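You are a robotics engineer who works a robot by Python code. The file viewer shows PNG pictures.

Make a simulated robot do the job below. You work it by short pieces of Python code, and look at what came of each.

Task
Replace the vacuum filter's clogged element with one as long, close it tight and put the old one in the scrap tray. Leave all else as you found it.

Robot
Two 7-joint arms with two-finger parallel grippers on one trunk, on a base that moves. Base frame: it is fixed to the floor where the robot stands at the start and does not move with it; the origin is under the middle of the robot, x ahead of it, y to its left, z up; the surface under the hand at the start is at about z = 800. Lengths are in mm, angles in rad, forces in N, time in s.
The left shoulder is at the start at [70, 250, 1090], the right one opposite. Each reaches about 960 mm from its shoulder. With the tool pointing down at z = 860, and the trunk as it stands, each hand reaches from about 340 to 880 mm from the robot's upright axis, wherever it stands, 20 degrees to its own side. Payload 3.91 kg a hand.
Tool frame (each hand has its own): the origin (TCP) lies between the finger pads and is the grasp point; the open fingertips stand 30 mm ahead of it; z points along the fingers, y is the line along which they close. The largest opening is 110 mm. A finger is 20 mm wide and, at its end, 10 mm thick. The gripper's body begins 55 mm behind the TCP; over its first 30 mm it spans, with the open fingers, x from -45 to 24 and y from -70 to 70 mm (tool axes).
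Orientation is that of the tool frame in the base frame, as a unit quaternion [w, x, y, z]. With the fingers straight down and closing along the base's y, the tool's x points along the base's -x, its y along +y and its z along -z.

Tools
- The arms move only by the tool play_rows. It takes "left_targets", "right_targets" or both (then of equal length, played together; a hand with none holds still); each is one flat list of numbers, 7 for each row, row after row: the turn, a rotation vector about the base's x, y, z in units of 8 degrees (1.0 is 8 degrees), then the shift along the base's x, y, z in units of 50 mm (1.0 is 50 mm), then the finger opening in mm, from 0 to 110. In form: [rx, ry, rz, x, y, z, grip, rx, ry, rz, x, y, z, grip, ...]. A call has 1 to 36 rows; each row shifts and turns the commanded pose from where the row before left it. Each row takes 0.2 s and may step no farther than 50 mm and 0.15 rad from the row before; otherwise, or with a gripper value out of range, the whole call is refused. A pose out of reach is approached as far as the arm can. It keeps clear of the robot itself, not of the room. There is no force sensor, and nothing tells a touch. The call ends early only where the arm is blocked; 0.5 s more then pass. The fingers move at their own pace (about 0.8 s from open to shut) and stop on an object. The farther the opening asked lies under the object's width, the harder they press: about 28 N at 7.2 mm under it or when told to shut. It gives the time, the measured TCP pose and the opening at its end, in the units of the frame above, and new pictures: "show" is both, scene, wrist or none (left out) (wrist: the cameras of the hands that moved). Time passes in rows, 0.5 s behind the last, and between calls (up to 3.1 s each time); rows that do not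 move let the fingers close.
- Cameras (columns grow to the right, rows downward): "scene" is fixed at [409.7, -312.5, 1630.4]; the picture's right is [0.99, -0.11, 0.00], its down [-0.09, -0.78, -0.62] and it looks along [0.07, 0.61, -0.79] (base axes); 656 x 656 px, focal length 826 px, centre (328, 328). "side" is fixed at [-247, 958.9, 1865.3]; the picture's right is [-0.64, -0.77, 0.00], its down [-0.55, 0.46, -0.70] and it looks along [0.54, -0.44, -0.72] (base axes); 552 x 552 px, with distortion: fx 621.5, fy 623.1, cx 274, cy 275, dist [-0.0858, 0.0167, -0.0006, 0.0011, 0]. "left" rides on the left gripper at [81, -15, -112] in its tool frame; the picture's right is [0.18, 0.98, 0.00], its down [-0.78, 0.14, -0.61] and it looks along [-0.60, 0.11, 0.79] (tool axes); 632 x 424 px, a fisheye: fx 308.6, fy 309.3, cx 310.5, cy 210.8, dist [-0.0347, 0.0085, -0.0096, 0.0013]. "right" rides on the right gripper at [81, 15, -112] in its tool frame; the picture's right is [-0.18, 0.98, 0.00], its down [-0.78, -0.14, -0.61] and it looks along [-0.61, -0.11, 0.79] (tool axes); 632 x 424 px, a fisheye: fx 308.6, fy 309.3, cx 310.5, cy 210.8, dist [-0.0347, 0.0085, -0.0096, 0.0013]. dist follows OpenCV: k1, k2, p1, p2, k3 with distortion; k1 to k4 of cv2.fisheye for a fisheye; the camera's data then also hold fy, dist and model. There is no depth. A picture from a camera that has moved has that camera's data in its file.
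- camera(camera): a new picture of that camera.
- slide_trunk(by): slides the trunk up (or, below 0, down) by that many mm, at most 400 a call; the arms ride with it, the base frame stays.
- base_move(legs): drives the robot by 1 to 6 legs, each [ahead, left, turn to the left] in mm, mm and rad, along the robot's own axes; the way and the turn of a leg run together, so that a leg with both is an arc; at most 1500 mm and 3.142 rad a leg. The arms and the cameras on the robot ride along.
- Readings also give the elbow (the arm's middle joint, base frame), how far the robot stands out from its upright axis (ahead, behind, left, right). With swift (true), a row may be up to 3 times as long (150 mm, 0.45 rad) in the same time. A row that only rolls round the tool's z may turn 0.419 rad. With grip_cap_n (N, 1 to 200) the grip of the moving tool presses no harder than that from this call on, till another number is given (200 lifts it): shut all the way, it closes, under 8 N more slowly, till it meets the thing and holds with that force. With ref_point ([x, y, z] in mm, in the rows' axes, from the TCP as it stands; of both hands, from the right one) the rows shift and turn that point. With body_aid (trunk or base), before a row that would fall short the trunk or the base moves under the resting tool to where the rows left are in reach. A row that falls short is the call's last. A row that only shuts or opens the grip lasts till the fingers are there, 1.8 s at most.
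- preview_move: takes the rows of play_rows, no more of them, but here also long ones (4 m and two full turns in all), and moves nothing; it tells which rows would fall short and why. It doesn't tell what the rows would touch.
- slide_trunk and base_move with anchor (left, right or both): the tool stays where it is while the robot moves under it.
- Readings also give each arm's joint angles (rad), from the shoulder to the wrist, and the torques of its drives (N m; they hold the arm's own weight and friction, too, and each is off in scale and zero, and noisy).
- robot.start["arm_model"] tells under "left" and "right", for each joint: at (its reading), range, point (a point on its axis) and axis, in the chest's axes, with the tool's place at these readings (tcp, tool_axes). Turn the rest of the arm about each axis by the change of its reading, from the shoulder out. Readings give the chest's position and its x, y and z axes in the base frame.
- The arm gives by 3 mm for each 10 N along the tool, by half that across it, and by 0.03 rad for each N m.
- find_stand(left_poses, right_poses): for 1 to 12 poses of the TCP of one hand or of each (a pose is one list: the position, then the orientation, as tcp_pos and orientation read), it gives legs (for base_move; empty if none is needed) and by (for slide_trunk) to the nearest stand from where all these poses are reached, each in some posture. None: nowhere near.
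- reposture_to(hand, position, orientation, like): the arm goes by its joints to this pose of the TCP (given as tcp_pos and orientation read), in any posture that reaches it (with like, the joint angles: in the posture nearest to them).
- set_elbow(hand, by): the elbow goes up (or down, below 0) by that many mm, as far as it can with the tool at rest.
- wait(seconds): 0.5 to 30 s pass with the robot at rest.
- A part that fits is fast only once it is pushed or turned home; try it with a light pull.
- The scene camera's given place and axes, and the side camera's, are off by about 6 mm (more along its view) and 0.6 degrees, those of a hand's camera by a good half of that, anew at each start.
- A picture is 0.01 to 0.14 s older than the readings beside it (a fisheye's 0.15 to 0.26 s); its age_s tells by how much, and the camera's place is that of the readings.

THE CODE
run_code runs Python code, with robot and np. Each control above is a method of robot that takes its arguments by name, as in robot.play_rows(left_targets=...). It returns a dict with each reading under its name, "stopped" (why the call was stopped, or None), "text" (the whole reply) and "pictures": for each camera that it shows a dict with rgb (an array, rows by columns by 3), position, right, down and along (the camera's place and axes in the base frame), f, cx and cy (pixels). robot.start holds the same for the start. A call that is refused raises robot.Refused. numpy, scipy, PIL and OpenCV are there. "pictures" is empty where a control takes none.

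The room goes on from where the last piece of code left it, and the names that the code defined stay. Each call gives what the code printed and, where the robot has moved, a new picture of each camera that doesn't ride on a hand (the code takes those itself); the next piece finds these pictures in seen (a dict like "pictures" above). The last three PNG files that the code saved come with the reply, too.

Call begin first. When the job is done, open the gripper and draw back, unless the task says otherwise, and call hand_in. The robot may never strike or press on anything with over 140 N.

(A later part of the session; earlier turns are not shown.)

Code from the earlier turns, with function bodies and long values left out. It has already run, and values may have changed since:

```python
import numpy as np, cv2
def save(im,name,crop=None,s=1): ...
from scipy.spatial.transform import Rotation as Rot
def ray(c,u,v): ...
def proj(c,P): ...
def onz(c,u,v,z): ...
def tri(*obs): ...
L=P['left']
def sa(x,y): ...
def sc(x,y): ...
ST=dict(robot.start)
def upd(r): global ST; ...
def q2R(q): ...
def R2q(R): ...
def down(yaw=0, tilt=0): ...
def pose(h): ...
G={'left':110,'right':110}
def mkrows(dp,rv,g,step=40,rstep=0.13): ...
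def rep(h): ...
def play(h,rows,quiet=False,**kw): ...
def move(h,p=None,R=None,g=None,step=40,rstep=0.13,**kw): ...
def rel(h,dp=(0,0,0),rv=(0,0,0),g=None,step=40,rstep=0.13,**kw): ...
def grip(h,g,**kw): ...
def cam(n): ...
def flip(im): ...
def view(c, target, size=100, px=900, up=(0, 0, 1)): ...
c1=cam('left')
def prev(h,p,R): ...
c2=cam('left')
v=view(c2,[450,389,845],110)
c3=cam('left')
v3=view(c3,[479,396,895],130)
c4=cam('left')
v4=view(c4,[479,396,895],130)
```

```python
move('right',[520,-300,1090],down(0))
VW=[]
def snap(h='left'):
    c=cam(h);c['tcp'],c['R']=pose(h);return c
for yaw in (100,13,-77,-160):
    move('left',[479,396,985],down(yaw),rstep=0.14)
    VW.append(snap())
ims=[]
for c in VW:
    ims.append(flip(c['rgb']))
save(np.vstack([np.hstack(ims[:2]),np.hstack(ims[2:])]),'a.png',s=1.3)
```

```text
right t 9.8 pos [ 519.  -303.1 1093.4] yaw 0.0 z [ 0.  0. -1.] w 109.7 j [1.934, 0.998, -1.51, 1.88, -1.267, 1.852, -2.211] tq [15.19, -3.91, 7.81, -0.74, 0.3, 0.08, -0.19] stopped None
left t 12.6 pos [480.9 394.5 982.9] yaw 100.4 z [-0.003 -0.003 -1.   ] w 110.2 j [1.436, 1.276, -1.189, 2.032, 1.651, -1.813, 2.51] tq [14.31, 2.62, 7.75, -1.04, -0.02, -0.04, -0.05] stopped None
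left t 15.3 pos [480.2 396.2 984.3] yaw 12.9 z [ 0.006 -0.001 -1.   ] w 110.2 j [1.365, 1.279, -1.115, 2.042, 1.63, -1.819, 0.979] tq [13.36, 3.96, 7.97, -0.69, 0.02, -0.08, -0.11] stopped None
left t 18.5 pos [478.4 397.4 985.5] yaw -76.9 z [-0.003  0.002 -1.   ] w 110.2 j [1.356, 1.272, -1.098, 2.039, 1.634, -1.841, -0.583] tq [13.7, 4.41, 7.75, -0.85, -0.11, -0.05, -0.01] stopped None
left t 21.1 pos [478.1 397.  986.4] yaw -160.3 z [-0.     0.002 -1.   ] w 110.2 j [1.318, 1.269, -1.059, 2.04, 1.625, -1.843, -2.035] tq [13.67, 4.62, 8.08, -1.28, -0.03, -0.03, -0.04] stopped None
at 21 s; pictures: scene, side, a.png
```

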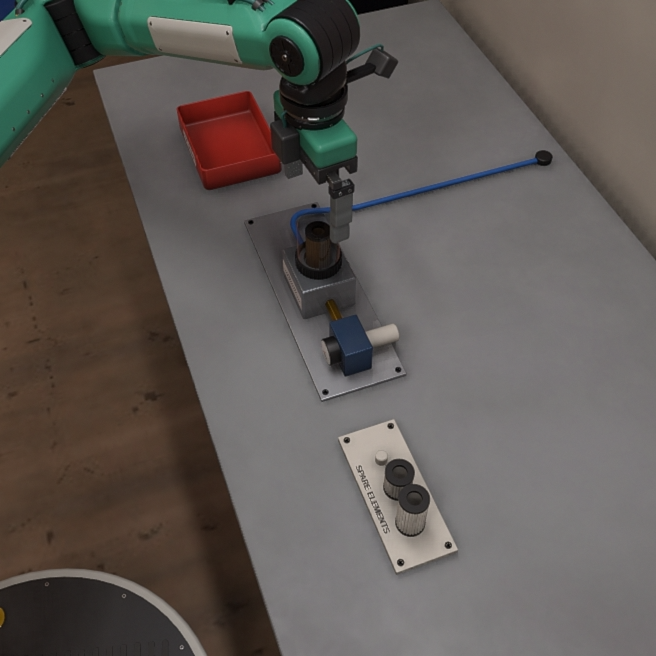

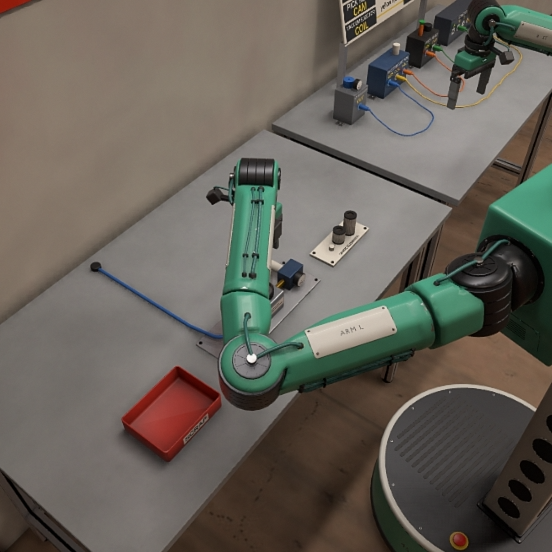

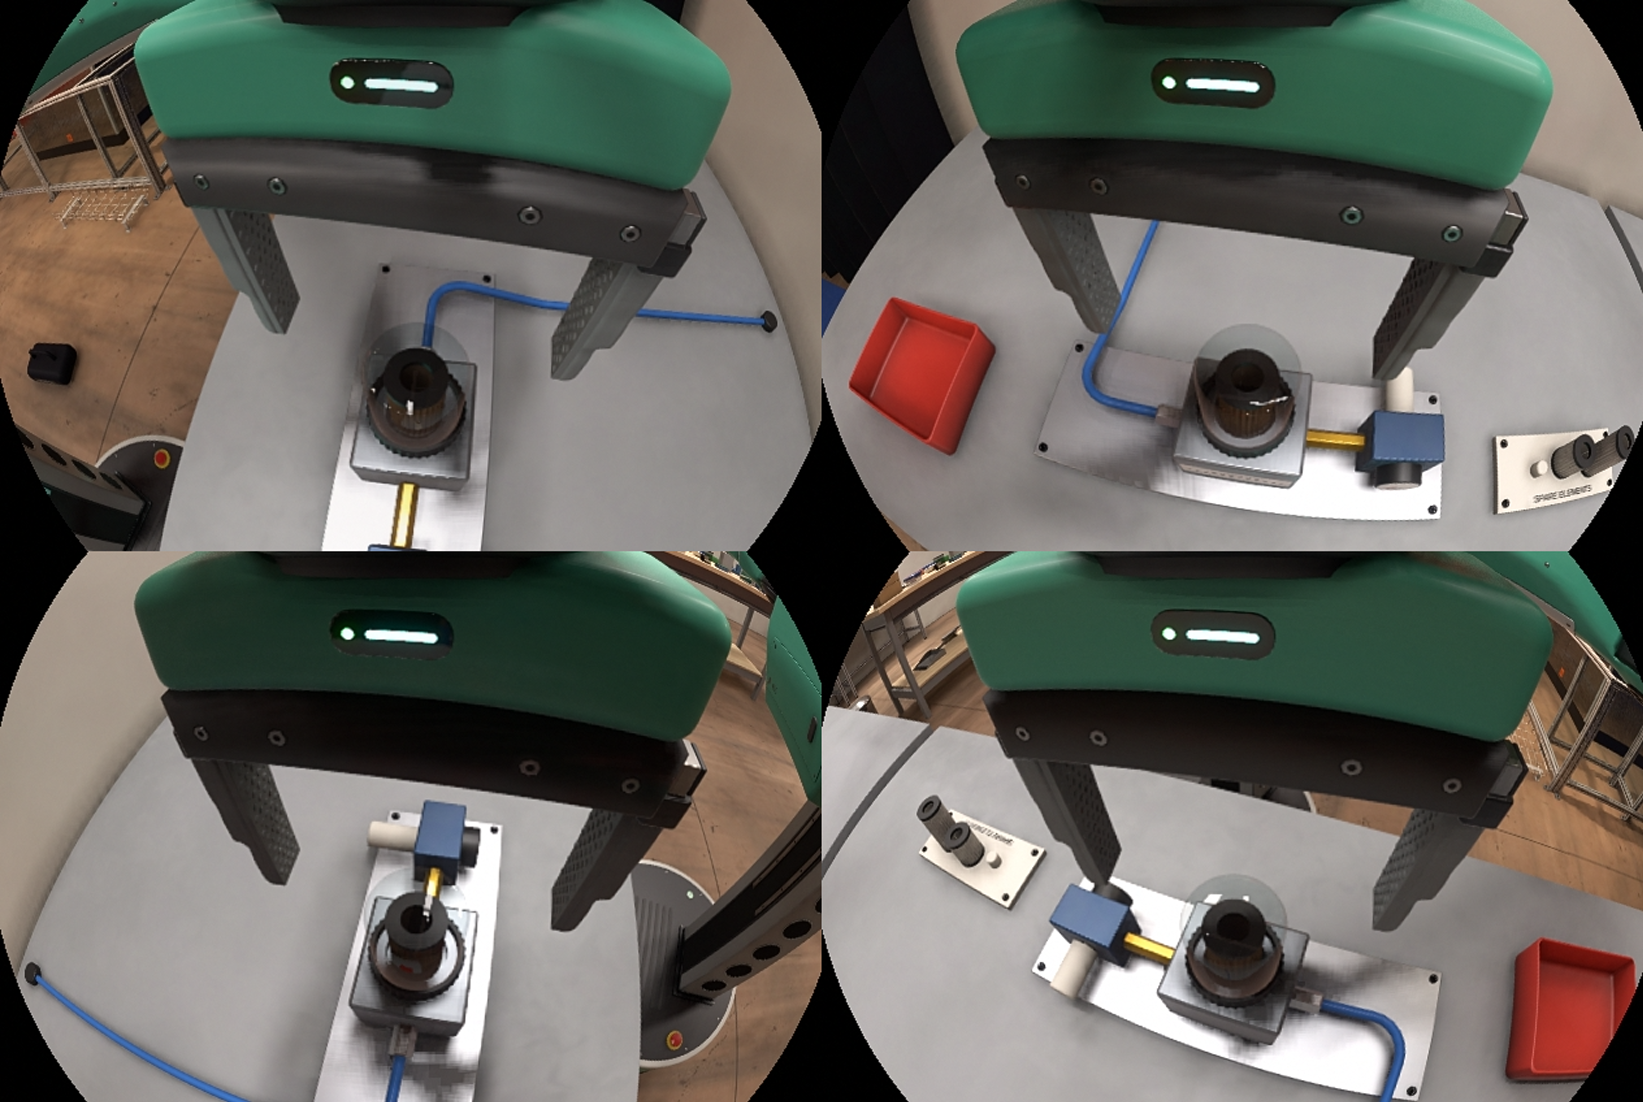

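```python
def ortho(c,ctr,size=100,px=400,grid=None):
    g=(np.arange(px)-px/2+.5)/px*size
    X,Y=np.meshgrid(g,g)
    pts=np.stack([ctr[0]-Y.ravel(),ctr[1]-X.ravel(),np.full(px*px,float(ctr[2]))],1)  # up=+x, left=+y
    uv=proj(c,pts).reshape(px,px,2).astype(np.float32)
    im=cv2.remap(c['rgb'],uv[...,0],uv[...,1],cv2.INTER_CUBIC)
    return im
def gam(im,g=0.6): return (255*(im/255.)**g).astype(np.uint8)
def circ(im,size,r,col=(0,255,0),off=(0,0)):
    px=im.shape[0];k=px/size
    for a in np.arange(0,360,10):
        x=px/2-.5+k*(-off[1]+r*np.cos(np.radians(a)));y=px/2-.5+k*(-off[0]+r*np.sin(np.radians(a)))
        cv2.circle(im,(int(round(x)),int(round(y))),1,col,-1)
    return im
scr={'A':[469.3,236.8,806],'B':[561.2,259.1,806],'C':[488.6,554.4,806],'D':[396.7,532.1,806],'E':[489,167.3,806],'F':[541.2,180.8,806],'G':[526.7,17.2,806],'H':[579,30.5,806]}
ALL=[c2,c3,c4]+VW+[c1,L]
rows=[]
for c in ALL:
    rows.append(np.hstack([ortho(c,p,30,110) for p in scr.values()]))
save(np.vstack(rows),'a.png')
save(np.vstack([np.hstack([circ(gam(ortho(c,[479,396,917],80)),80,15) for c in VW]),np.hstack([circ(gam(ortho(c,[479,396,857],100)),100,28) for c in VW])]),'b.png')
```

```text
at 21 s; pictures: a.png, b.png
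```

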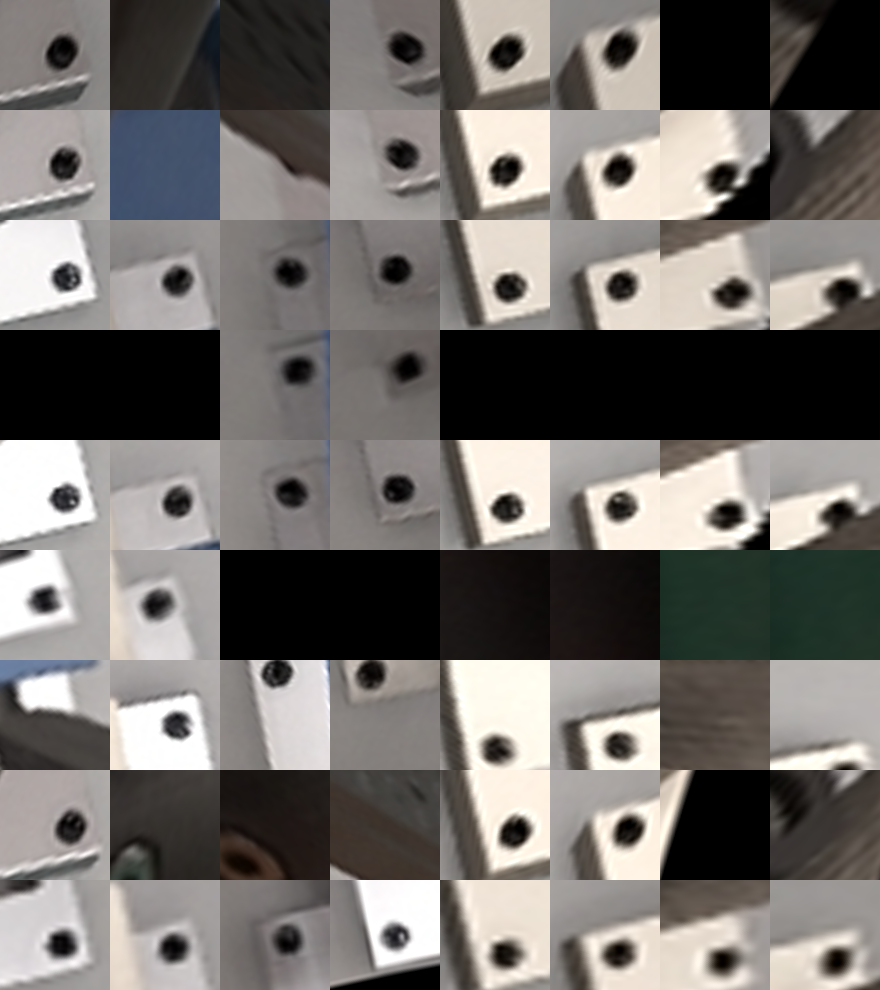

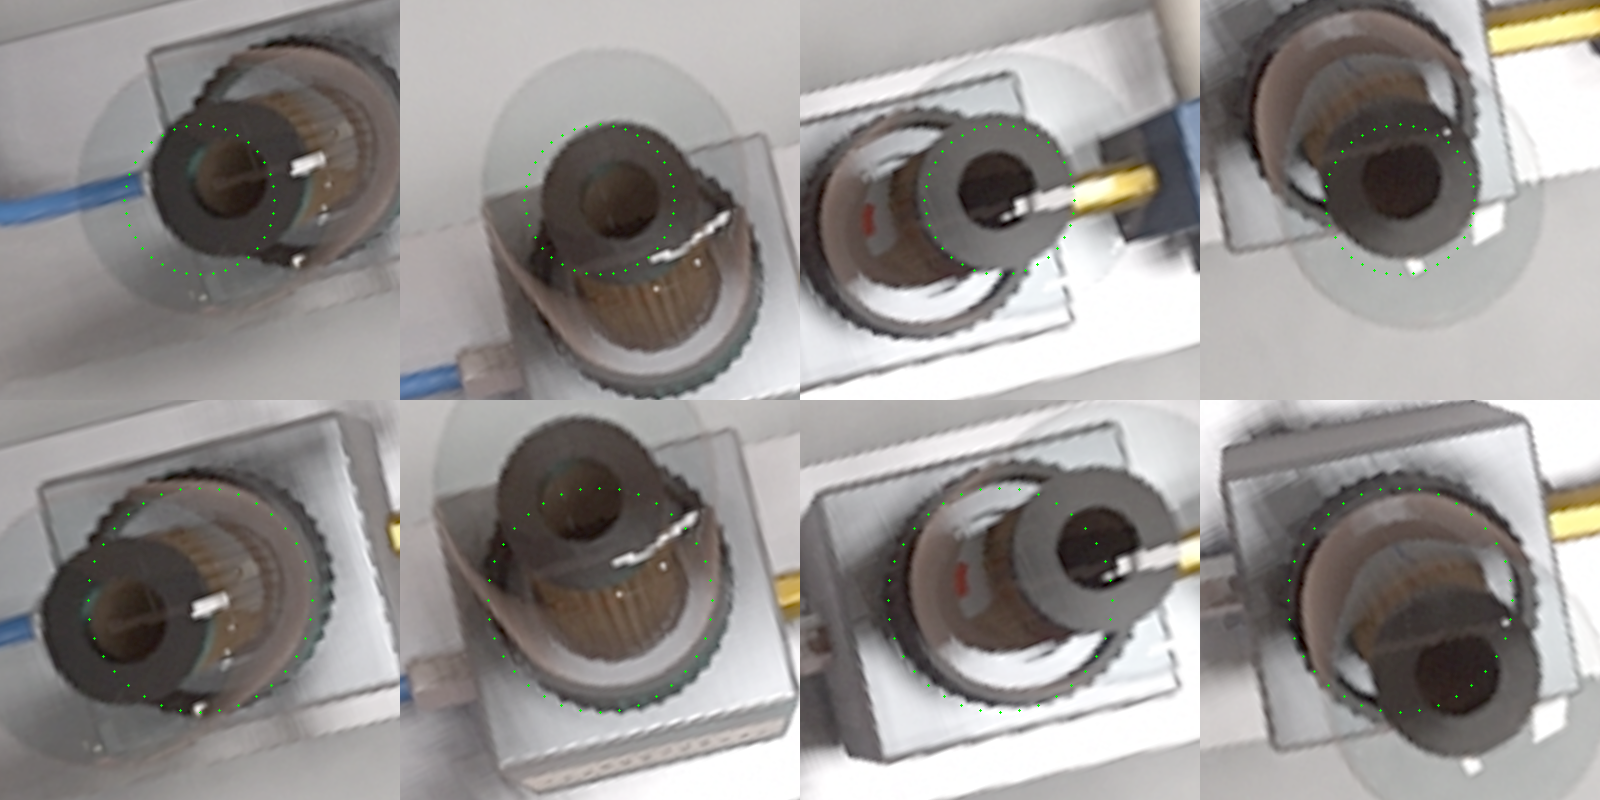

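```python
from scipy.optimize import least_squares
def blob(c,p,uv0,size=30,px=110,rad=22):
    im=ortho(c,p,size,px).astype(float).mean(2)
    x,y=uv0;Y,X=np.mgrid[:px,:px]
    for it in range(4):
        m=np.hypot(X-x,Y-y)<rad
        ring=m&(np.hypot(X-x,Y-y)>rad-3)
        lo=np.percentile(im[m],10);hi=np.percentile(im[ring],30)
        w=np.clip(((lo+hi)/2-im)/(hi-lo)*4+.5,0,1)*m
        x,y=(w*X).sum()/w.sum(),(w*Y).sum()/w.sum()
    return o2uv(c,p,size,px,x,y)
def o2p(p,size,px,x,y): return np.array([p[0]-(y-px/2+.5)/px*size,p[1]-(x-px/2+.5)/px*size,p[2]])
def o2uv(c,p,size,px,x,y): return proj(c,o2p(p,size,px,x,y))[0]
guess={0:{'A':(62,51),'D':(406,47),'E':(506,52),'F':(620,47)},
1:{'A':(65,163),'D':(402,154),'E':(506,171),'F':(619,171)},
2:{'A':(67,276),'B':(178,281),'C':(291,272),'D':(396,269),'E':(510,287),'F':(621,285),'G':(732,293)},
3:{'C':(298,370),'D':(407,368)},
4:{'A':(66,497),'B':(178,501),'C':(292,493),'D':(398,489),'E':(508,508),'F':(621,507),'G':(726,516)},
5:{'A':(45,600),'B':(158,604)},
6:{'B':(178,725),'C':(277,674),'D':(371,675),'E':(497,749),'F':(620,745)},
7:{'A':(71,826),'E':(515,831),'F':(629,830)},
8:{'A':(62,943),'B':(174,947),'C':(288,939),'D':(396,936),'E':(506,954),'F':(619,954),'G':(723,961)}}
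OBS=[]
for i,d in guess.items():
    for k,(x,y) in d.items():
        OBS.append((i,k,blob(ALL[i],scr[k],(x%110,y%110))))
for i,(x,y) in zip((3,4,5,6),[(229,179),(219,200),(197,190),(201,180)]):
    OBS.append((i,'T',o2uv(ALL[i],[479,396,917],80,400,x,y)))
OBS.append((2,'T',proj(c4,onz(v4,476,402,917))[0]))
OBS.append((1,'T',proj(c3,onz(v3,486,323,917))[0]))
def cR(c): return np.stack([c['right'],c['down'],c['along']],1)
def corr(c,m,e=None):
    R=cR(c);d=dict(c);pos=np.array(c['position'])+R@m[:3];R=R@Rot.from_rotvec(m[3:6]).as_matrix()
    if e is not None:
        Q=Rot.from_rotvec(e[3:]).as_matrix();t=np.array(c['position'])+cR(c)@np.array([0,0,139.])
        pos=t+Q@(pos-t)+e[:3];R=Q@R
    d['position']=pos;d['right'],d['down'],d['along']=R.T;return d
names=list('ABCDEFGT');scr['T']=[479,396,917]
def unpack(x):
    n=len(ALL);return x[:6],x[6:6+6*n].reshape(n,6),dict(zip(names,x[6+6*n:].reshape(-1,3)))
def res(x):
    m,E,pts=unpack(x);cs=[corr(c,m,e) for c,e in zip(ALL,E)]
    r=[(proj(cs[i],pts[k])[0]-uv)/0.3 for i,k,uv in OBS]
    r+= [m[:3]/2.5,m[3:]/0.005,(E[:,:3]/1.0).ravel(),(E[:,3:]/0.003).ravel()]
    return np.concatenate(r)
x0=np.concatenate([np.zeros(6+6*len(ALL)),np.array([scr[k] for k in names],float).ravel()])
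sol=least_squares(res,x0,x_scale='jac');M,E,PT=unpack(sol.x)
np.set_printoptions(suppress=True,precision=3,linewidth=150)
print(M);print(E);print(PT);print(np.sqrt(np.mean(sol.fun[:2*len(OBS)]**2))*.3)
sd=np.sqrt(np.diag(np.linalg.inv(sol.jac.T@sol.jac)));print(sd[:6],sd[-3:])
```

```text
[ 0.399  2.831  0.058 -0.004  0.002 -0.006]
[[-0.519 -0.161  0.712 -0.001  0.    -0.   ]
 [-0.517  0.27   0.16   0.    -0.     0.003]
 [-0.631 -0.909 -0.939  0.004 -0.002 -0.005]
 [ 0.018  0.933 -0.292 -0.003 -0.004 -0.008]
 [ 0.389 -0.267 -0.184  0.001  0.003 -0.004]
 [-0.68  -0.182  0.258 -0.003  0.003 -0.005]
 [ 0.945 -0.636 -0.643 -0.     0.     0.026]
 [ 0.448  0.821  0.065  0.    -0.001  0.002]
 [ 0.545  0.132  0.863  0.001 -0.001 -0.007]]
{'A': array([470.726, 236.952, 811.046]), 'B': array([560.635, 258.538, 811.132]), 'C': array([492.423, 552.381, 806.202]), 'D': array([400.863, 530.641, 806.561]), 'E': array([486.459, 170.106, 814.287]), 'F': array([537.89 , 182.486, 814.472]), 'G': array([520.518,  27.217, 817.664]), 'T': array([481.762, 393.464, 918.954])}
0.1561700106380253
[0.596 1.287 1.634 0.002 0.003 0.003] [0.443 0.436 1.884]
at 21 s; pictures: none, as the robot has not moved
```

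```python
def snap(h='left'):
    upd(robot.wait(seconds=0.6))
    c=cam(h);c['tcp'],c['R']=pose(h);return c
V2=[snap()]
print(V2[0]['tcp'],VW[3]['tcp'],V2[0]['age_s'],[c['age_s'] for c in VW])
for p,yaw in (([479,396,1040],-120),([479,396,1000],-60),([479,396,1040],13),([500,300,1000],13),([530,180,960],13),([545,70,950],13),([545,70,960],90),([545,70,960],-70)):
    move('left',p,down(yaw),rstep=0.14,quiet=True)
    V2.append(snap());rep('left')
rows=[]
for c in V2:
    rows.append(np.hstack([ortho(c,p,30,110) for p in list(scr.values())[:8]]))
save(np.vstack(rows),'a.png')
save(flip(V2[6]['rgb']),'b.png',s=2)
```

```text
[478.2 397.  986.6] [478.1 397.  986.4] 0.179 [0.175, 0.17, 0.183, 0.177]
left t 23.7 pos [ 479.6  394.1 1039.4] yaw -120.1 z [-0.002 -0.004 -1.   ] w 110.2 j [1.489, 1.232, -1.086, 1.991, 1.719, -1.951, -1.316] tq [14.05, 2.19, 7.54, -1.45, -0.11, 0.03, -0.12] stopped None
left t 26.4 pos [481.8 396.8 999.8] yaw -60.0 z [-0.003 -0.001 -1.   ] w 110.2 j [1.44, 1.267, -1.141, 2.023, 1.67, -1.862, -0.284] tq [14.1, 2.45, 8.07, -1.45, -0.05, -0.06, -0.07] stopped None
left t 29.4 pos [ 475.4  395.1 1039.5] yaw 12.9 z [-0.006  0.001 -1.   ] w 110.2 j [1.494, 1.246, -1.105, 2.005, 1.721, -1.939, 1.005] tq [13.76, 2.22, 7.7, -1.51, -0.07, 0.0, -0.12] stopped None
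left t 31.2 pos [ 499.6  300.9 1001.5] yaw 12.9 z [ 0.002  0.004 -1.   ] w 110.2 j [1.51, 1.047, -1.213, 2.032, 1.677, -1.857, 1.22] tq [16.9, 1.85, 7.88, -1.47, -0.05, -0.06, -0.05] stopped None
left t 33.6 pos [533.2 179.9 959.7] yaw 13.6 z [ 0.    -0.004 -1.   ] w 110.2 j [1.496, 0.75, -1.311, 1.943, 1.592, -1.777, 1.424] tq [21.23, 0.92, 8.32, -0.64, -0.05, 0.0, -0.08] stopped None
left t 35.4 pos [542.7  68.3 947.9] yaw 12.6 z [-0.004 -0.    -1.   ] w 110.2 j [1.492, 0.478, -1.342, 1.817, 1.548, -1.773, 1.55] tq [22.99, 1.2, 8.41, -0.21, -0.06, 0.02, -0.1] stopped None
left t 39.1 pos [544.6  71.7 960.4] yaw 90.2 z [ 0.003  0.006 -1.   ] w 110.2 j [1.566, 0.49, -1.403, 1.813, 1.599, -1.738, 2.897] tq [23.17, 0.24, 8.91, -0.78, -0.1, 0.02, -0.08] stopped None
left t 44.2 pos [546.2  69.9 962.9] yaw -70.0 z [ 0.002  0.006 -1.   ] w 110.2 j [1.531, 0.483, -1.37, 1.812, 1.573, -1.758, 0.101] tq [23.67, 0.87, 8.73, -0.43, -0.11, -0.01, 0.02] stopped None
at 44 s; pictures: scene, side, a.png, b.png
```

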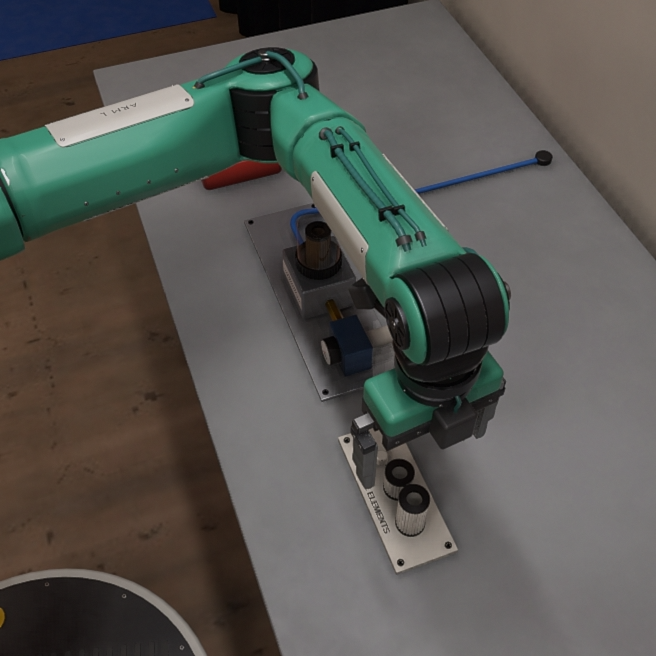

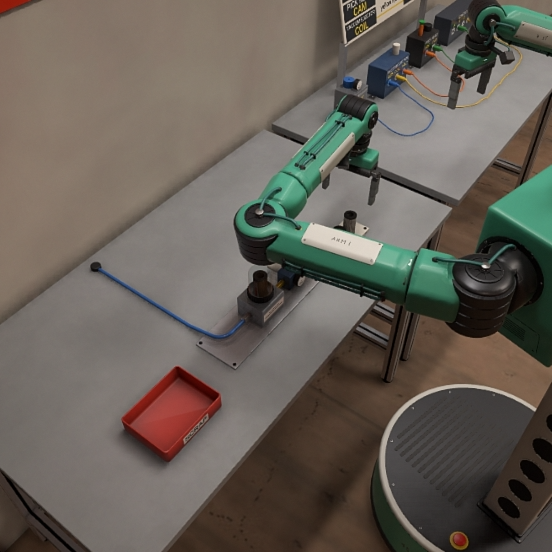

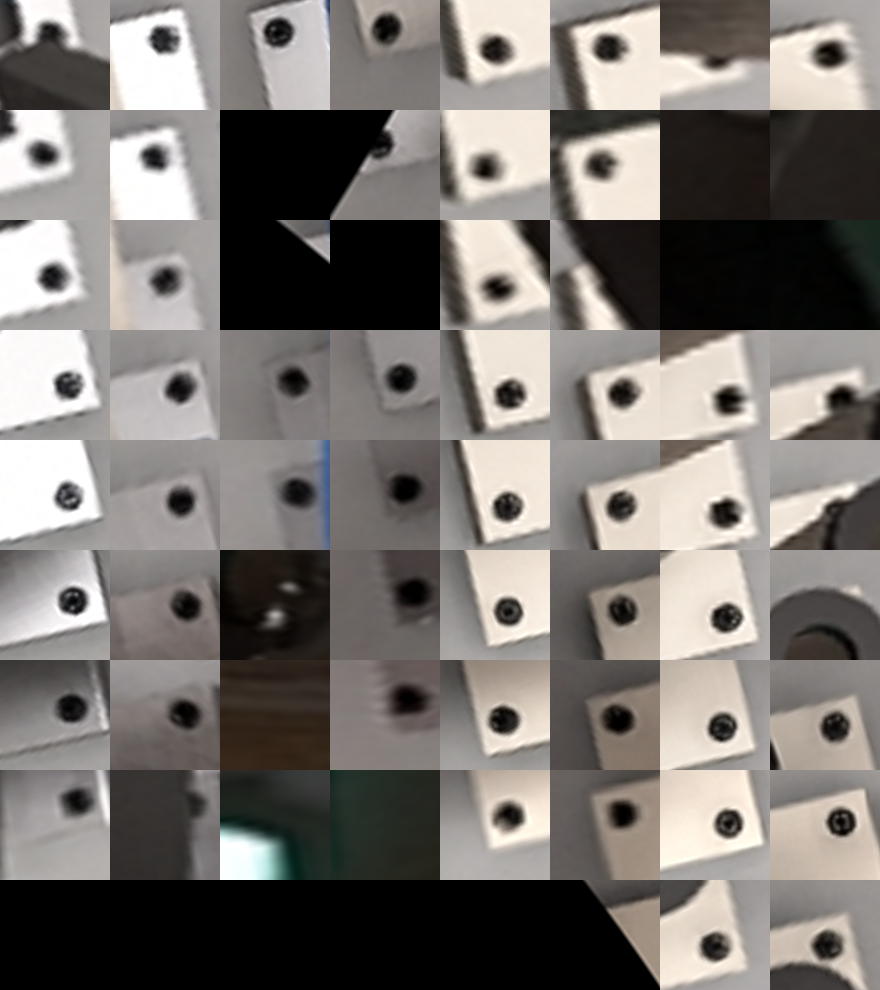

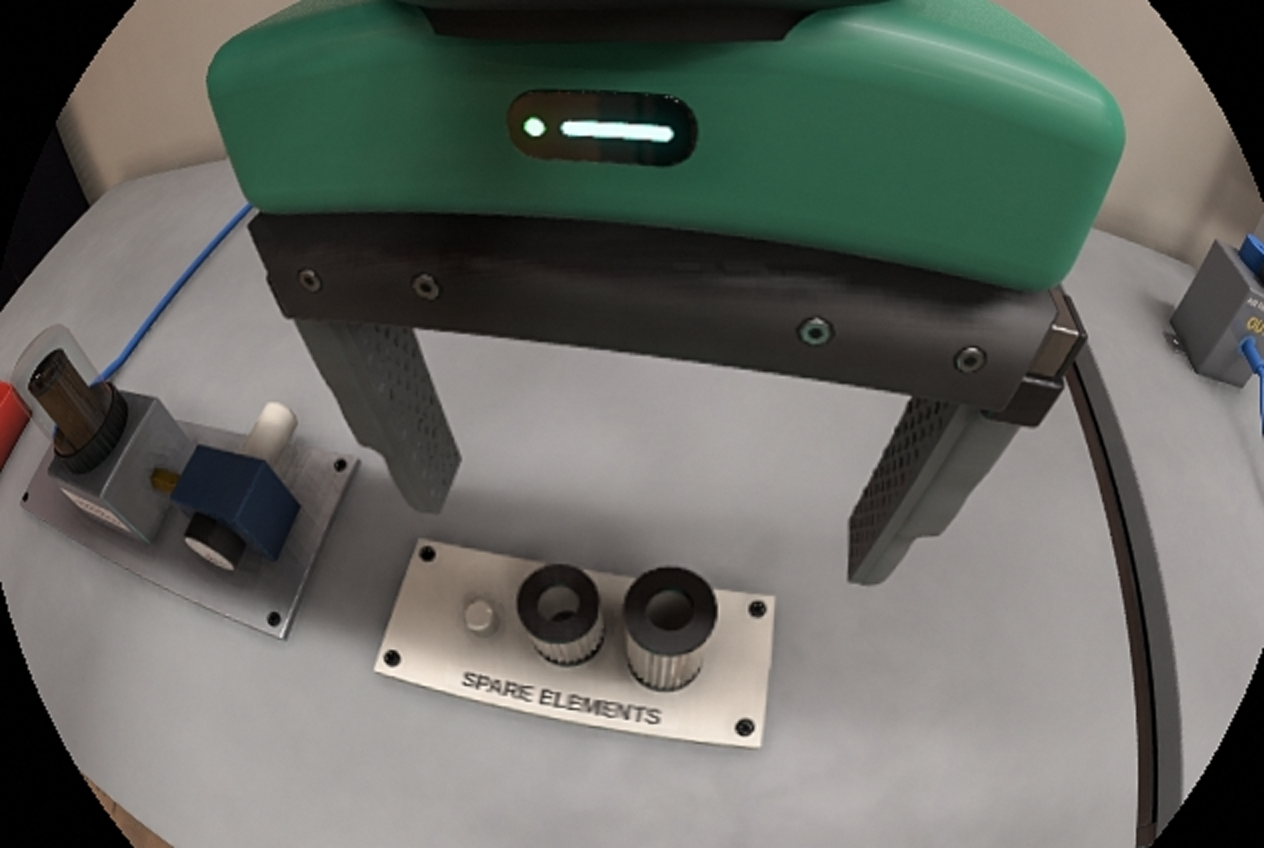

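```python
g2={0:{'B':(164,39),'C':(278,32),'D':(386,28),'E':(496,49),'F':(609,47),'H':(829,53)},
1:{'A':(44,154),'B':(155,157),'E':(486,167),'F':(602,164)},
2:{'A':(53,277),'B':(165,281),'E':(498,287)},
3:{'A':(69,384),'B':(181,387),'C':(294,381),'D':(401,378),'E':(510,394),'F':(623,393),'G':(730,400)},
4:{'A':(69,496),'B':(181,501),'C':(297,493),'D':(405,488),'E':(508,507),'F':(621,505),'G':(725,513)},
5:{'A':(73,601),'B':(186,605),'E':(508,611),'F':(623,609),'G':(726,618)},
6:{'A':(71,709),'B':(184,713),'E':(504,719),'F':(618,719),'G':(722,727),'H':(835,727)},
7:{'A':(76,801),'E':(508,816),'F':(622,814),'G':(729,823),'H':(842,822)},
8:{'G':(716,946),'H':(828,944)}}
n0=len(ALL);ALL=ALL+V2
for i,d in g2.items():
    for k,(x,y) in d.items():
        OBS.append((n0+i,k,blob(V2[i],scr[k],(x%110,y%110))))
names=list('ABCDEFGHT')
W=np.array([3]*8+[1]*10)[:,None]
def res(x):
    m,E,pts=unpack(x);cs=[corr(c,m,e) for c,e in zip(ALL,E)]
    r=[(proj(cs[i],pts[k])[0]-uv)/0.3 for i,k,uv in OBS]
    r+= [m[:3]/2.5,m[3:]/0.005,(E[:,:3]/1.0/W).ravel(),(E[:,3:]/0.003/W).ravel()]
    return np.concatenate(r)
x0=np.concatenate([np.zeros(6+6*len(ALL)),np.array([scr[k] for k in names],float).ravel()])
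sol=least_squares(res,x0,x_scale='jac');M,E,PT=unpack(sol.x)
print(M);print(E);print(PT);print(np.sqrt(np.mean(sol.fun[:2*len(OBS)]**2))*.3)
sd=np.sqrt(np.diag(np.linalg.inv(sol.jac.T@sol.jac)));print(sd[:6],sd[-3:])
CS=[corr(c,M,e) for c,e in zip(ALL,E)]
save(np.vstack([np.hstack([gam(ortho(CS[n0+i],[540,65,868],60,300)) for i in (0,5,6,7,8)]),np.hstack([gam(ortho(CS[n0+i],[532,103,848],60,300)) for i in (0,5,6,7,8)]),np.hstack([circ(gam(ortho(CS[n0+i],PT['T'],60,300)),60,15.5) for i in (0,1,2,3,4)])]),'a.png')
```

```text
[ 0.454  2.13   0.793 -0.002  0.003 -0.004]
[[-1.262 -0.879 -0.59   0.001  0.006 -0.003]
 [-1.434 -0.121 -0.664 -0.001  0.    -0.   ]
 [-0.855 -1.227 -0.819  0.003 -0.007  0.001]
 [ 0.823  0.942 -0.701 -0.001 -0.001 -0.005]
 [ 0.558 -0.522 -0.353 -0.     0.001  0.001]
 [-0.732 -0.052 -0.402 -0.004  0.002 -0.   ]
 [ 1.232 -0.178 -1.3   -0.     0.001  0.04 ]
 [-0.439  0.298 -0.507  0.001  0.001  0.002]
 [ 0.616  0.077  0.284 -0.    -0.001 -0.   ]
 [-0.098  0.176 -0.132  0.001  0.    -0.001]
 [-0.134 -0.532  0.004 -0.001  0.    -0.   ]
 [ 0.114  0.154 -0.355  0.001  0.     0.001]
 [-0.148  0.147 -0.224 -0.     0.001 -0.001]
 [ 0.455  0.047  0.576 -0.    -0.001 -0.001]
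 [-0.169  0.266  0.555  0.     0.    -0.001]
 [-0.044 -0.772  0.519 -0.001 -0.     0.   ]
 [-0.376  0.151 -0.334 -0.     0.     0.001]
 [ 0.019  0.48  -0.3    0.001 -0.    -0.   ]]
{'A': array([472.331, 234.587, 804.945]), 'B': array([563.662, 256.781, 804.779]), 'C': array([491.533, 552.634, 804.38 ]), 'D': array([399.975, 530.285, 804.621]), 'E': array([489.186, 165.636, 807.065]), 'F': array([541.667, 178.378, 807.042]), 'G': array([525.821,  15.97 , 806.912]), 'H': array([578.176,  28.807, 807.266]), 'T': array([482.108, 393.556, 916.006])}
0.04838662085045502
[0.611 1.557 1.881 0.002 0.002 0.002] [0.566 0.533 2.416]
at 44 s; pictures: a.png
```

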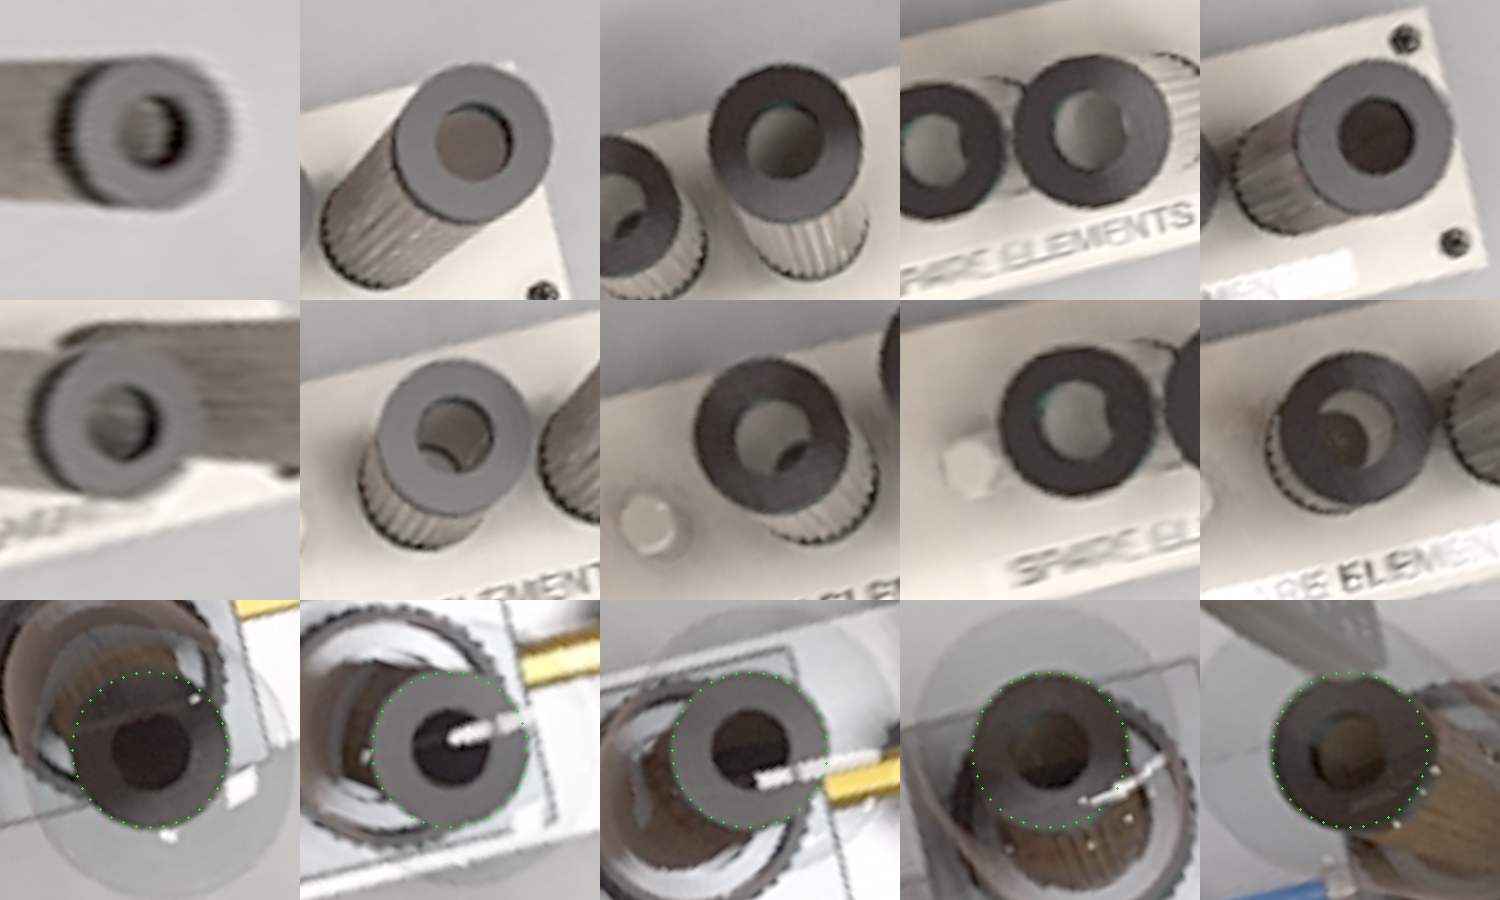

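```python
def oo(c,p,size,px,x,y): return (c,*o2uv(c,p,size,px,x%px,y%px))
tall=tri(*[oo(CS[n0+i],[540,65,868],60,300,*xy) for i,xy in zip((5,6,7,8),[(474,142),(785,141),(1091,131),(1375,135)])])
short=tri(*[oo(CS[n0+i],[532,103,848],60,300,*xy) for i,xy in zip((5,6,7,8),[(454,436),(772,436),(1077,421),(1356,426)])])
print(tall,short)
def drawcirc(v,ctr,r,col):
    a=np.radians(np.arange(0,360,6));pts=np.stack([ctr[0]+r*np.cos(a),ctr[1]+r*np.sin(a),np.full(len(a),ctr[2])],1)
    for u,w in proj(v,pts): cv2.circle(v['rgb'],(int(round(u)),int(round(w))),1,col,-1)
F=PT['T'][:2].copy()
out=[]
for c in (CS[1],CS[n0+5],CS[n0+6],CS[n0+3]):
    v=view(c,[*F,895],130,700);v['rgb']=gam(v['rgb'])
    drawcirc(v,[*F,916],15.5,(0,255,0));drawcirc(v,[*F,855],29,(255,0,0));drawcirc(v,[*F,869],29,(255,255,0));drawcirc(v,[*F,930],25,(0,255,255))
    out.append(v)
save(np.vstack([np.hstack([v['rgb'] for v in out[:2]]),np.hstack([v['rgb'] for v in out[2:]])]),'a.png')
```

```text
(array([543.4,  58.2, 863.5]), [np.float64(0.2), np.float64(0.2), np.float64(0.1), np.float64(0.3)]) (array([537.1, 100.6, 841. ]), [np.float64(0.1), np.float64(0.3), np.float64(0.2), np.float64(0.5)])
at 44 s; pictures: a.png
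```

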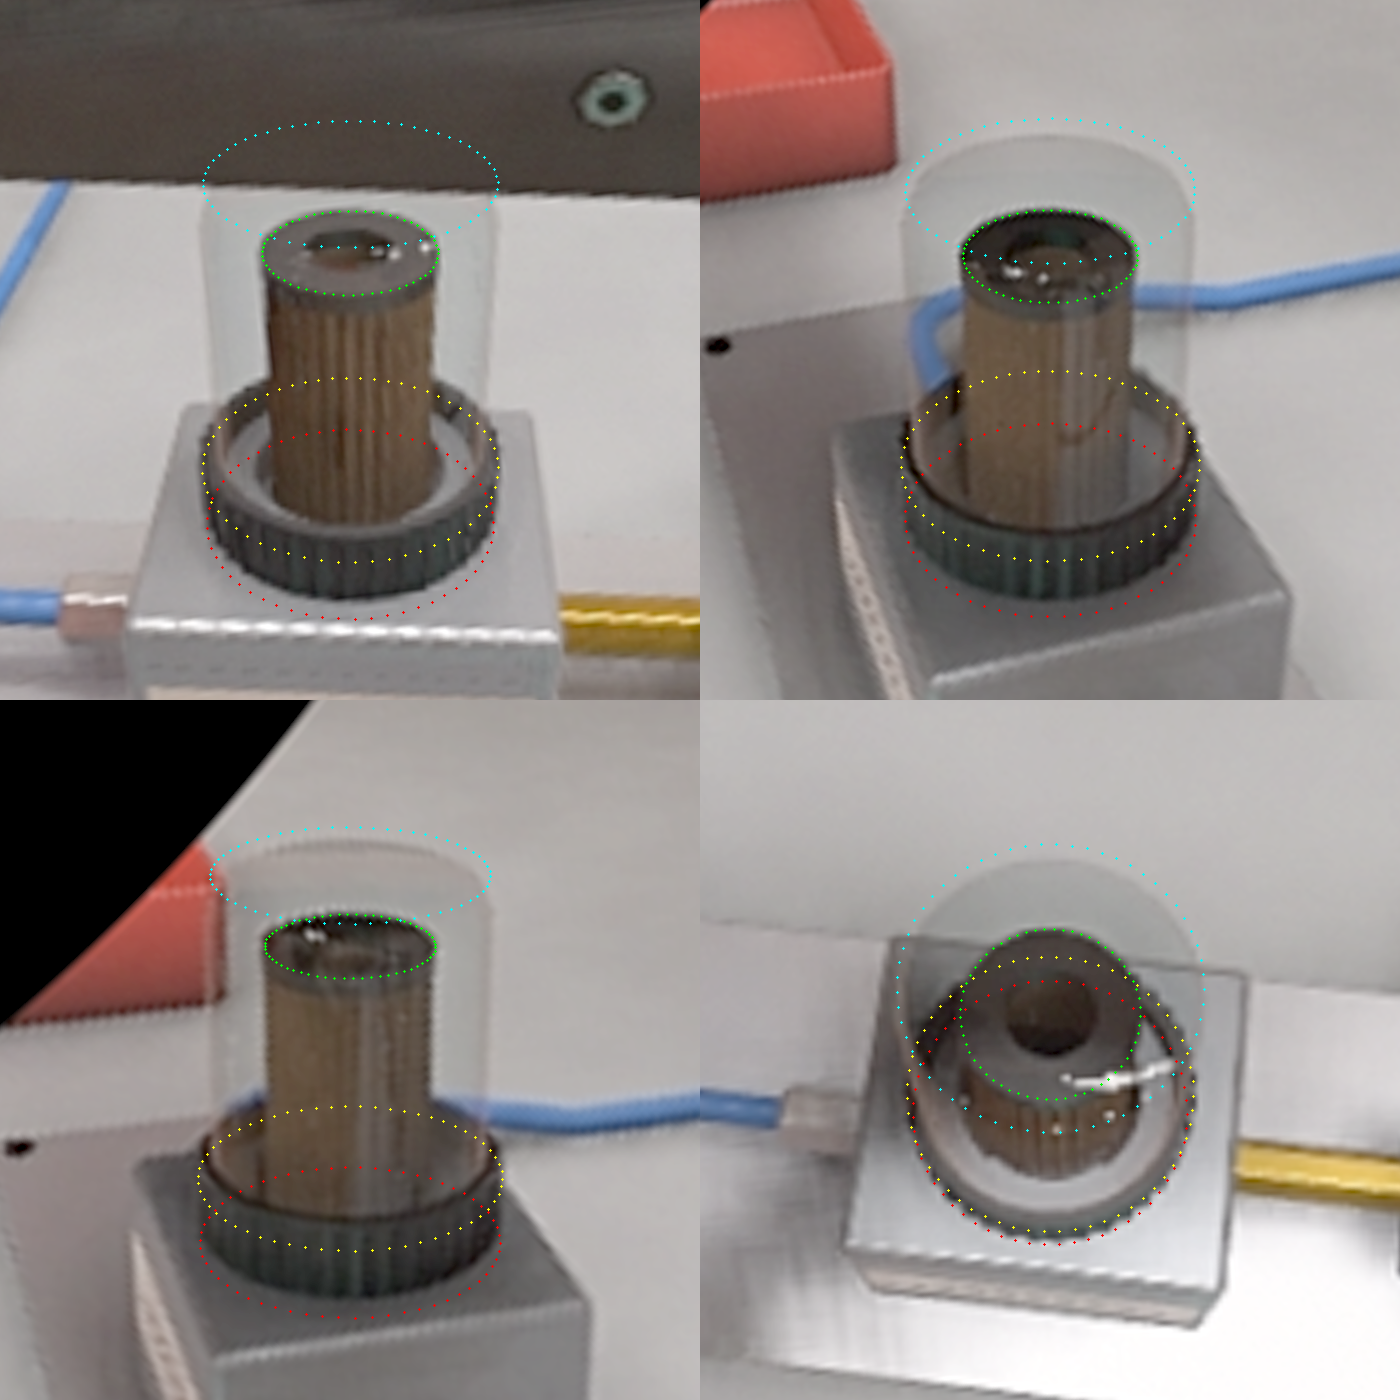

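```python
print(tri((out[0],557,636),(out[1],934-700,683),(out[2],218,1359-700),(out[3],1224-700,1291-700)))
print(tri((out[0],129,624),(out[1],834-700,432),(out[3],848-700,1243-700)))
c=CS[n0+6]
c_=corr(V2[6],M)
im=cv2.resize(c['rgb'],None,fx=4,fy=4,interpolation=cv2.INTER_CUBIC);im=gam(im)
for sy in(-1,1):
    for x in(-10,10):
        for y in (55.1,65.1):
            for z in (30,):
                p=c_['tcp']+c_['R'].apply([x,sy*y,z]);u=(proj(c_,p)[0]+.5)*4-.5
                cv2.circle(im,tuple(int(round(a)) for a in u),3,(0,255,0),-1)
        for z in range(-40,30,10):
            p=c_['tcp']+c_['R'].apply([x,sy*55.1,z]);u=(proj(c_,p)[0]+.5)*4-.5
            cv2.circle(im,tuple(int(round(a)) for a in u),2,(255,0,0),-1)
save(flip(im),'a.png',(550,600,2100,1250))
```

```text
(array([457.8, 347.6, 857.8]), [np.float64(0.6), np.float64(0.1), np.float64(0.0), np.float64(0.5)])
(array([439.6, 422.2, 856.8]), [np.float64(0.6), np.float64(1.1), np.float64(0.8)])
at 44 s; pictures: a.png
```

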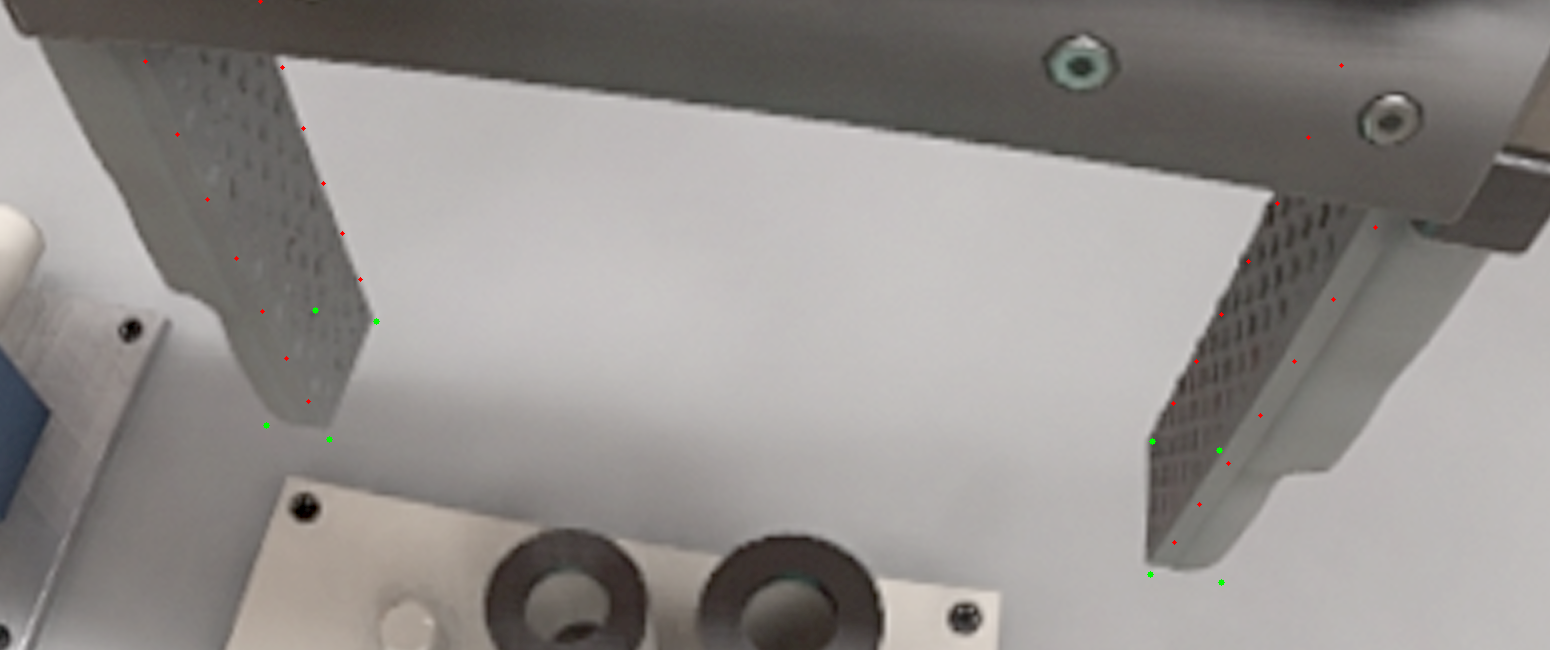

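```python
def yawof(h='left'):
    p,R=pose(h);x=R.apply([-1,0,0]);return np.degrees(np.arctan2(x[1],x[0]))
def fine(h,p,R=None,tol=0.6,n=4,**kw):
    for i in range(n):
        p0,R0=pose(h)
        er=0 if R is None else np.linalg.norm((R*R0.inv()).as_rotvec())
        if np.linalg.norm(np.array(p)-p0)<tol and er<0.005: break
        move(h,p,R,quiet=True,**kw)
        if ST['stopped']:break
    rep(h)
def snapc(h='left'): return corr(snap(h),M)
move('left',[545,70,1010],down(-70))
move('left',[*F,1000],down(-120))
move('left',[*F,975],down(-185),g=85)
fine('left',[*F,965],down(-185))
move('left',[*F,915],down(-185),step=20)
fine('left',[*F,894],down(-185),step=10)
c=snapc()
save(flip(gam(c['rgb'])),'a.png',s=2)
```

```text
left t 45.0 pos [ 542.3   70.9 1010.1] yaw -70.0 z [-0.001 -0.004 -1.   ] w 110.2 j [1.644, 0.483, -1.372, 1.791, 1.686, -1.778, 0.103] tq [23.27, 0.02, 8.69, -1.7, -0.04, -0.13, -0.09] stopped None
left t 47.2 pos [483.4 396.3 997.2] yaw -120.0 z [ 0.    -0.004 -1.   ] w 110.2 j [1.513, 1.272, -1.239, 2.016, 1.676, -1.822, -1.344] tq [14.34, 1.32, 7.98, -1.25, -0.14, -0.07, 0.0] stopped None
left t 50.0 pos [481.8 389.5 976.6] yaw 175.1 z [-0.    -0.002 -1.   ] w 85.2 j [1.461, 1.274, -1.237, 2.04, 1.644, -1.782, -2.457] tq [13.76, 1.96, 8.36, -1.12, -0.11, -0.04, -0.05] stopped None
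left t 52.0 pos [480.9 392.8 964.6] yaw 175.3 z [ 0.008  0.002 -1.   ] w 85.2 j [1.438, 1.286, -1.246, 2.049, 1.62, -1.759, -2.464] tq [13.88, 2.86, 8.21, -0.92, -0.19, 0.05, -0.05] stopped None
left t 52.9 pos [480.9 394.1 912.4] yaw 174.7 z [-0.004  0.006 -1.   ] w 85.2 j [1.347, 1.293, -1.285, 2.054, 1.546, -1.665, -2.484] tq [13.93, 4.21, 8.5, -0.53, -0.08, 0.07, -0.07] stopped None
left t 55.8 pos [482.9 394.6 894.1] yaw 175.2 z [-0.006  0.002 -1.   ] w 85.2 j [1.311, 1.295, -1.297, 2.049, 1.522, -1.627, -2.482] tq [13.8, 5.03, 8.15, 0.31, -0.17, 0.1, -0.05] stopped None
at 56 s; pictures: scene, side, a.png
```

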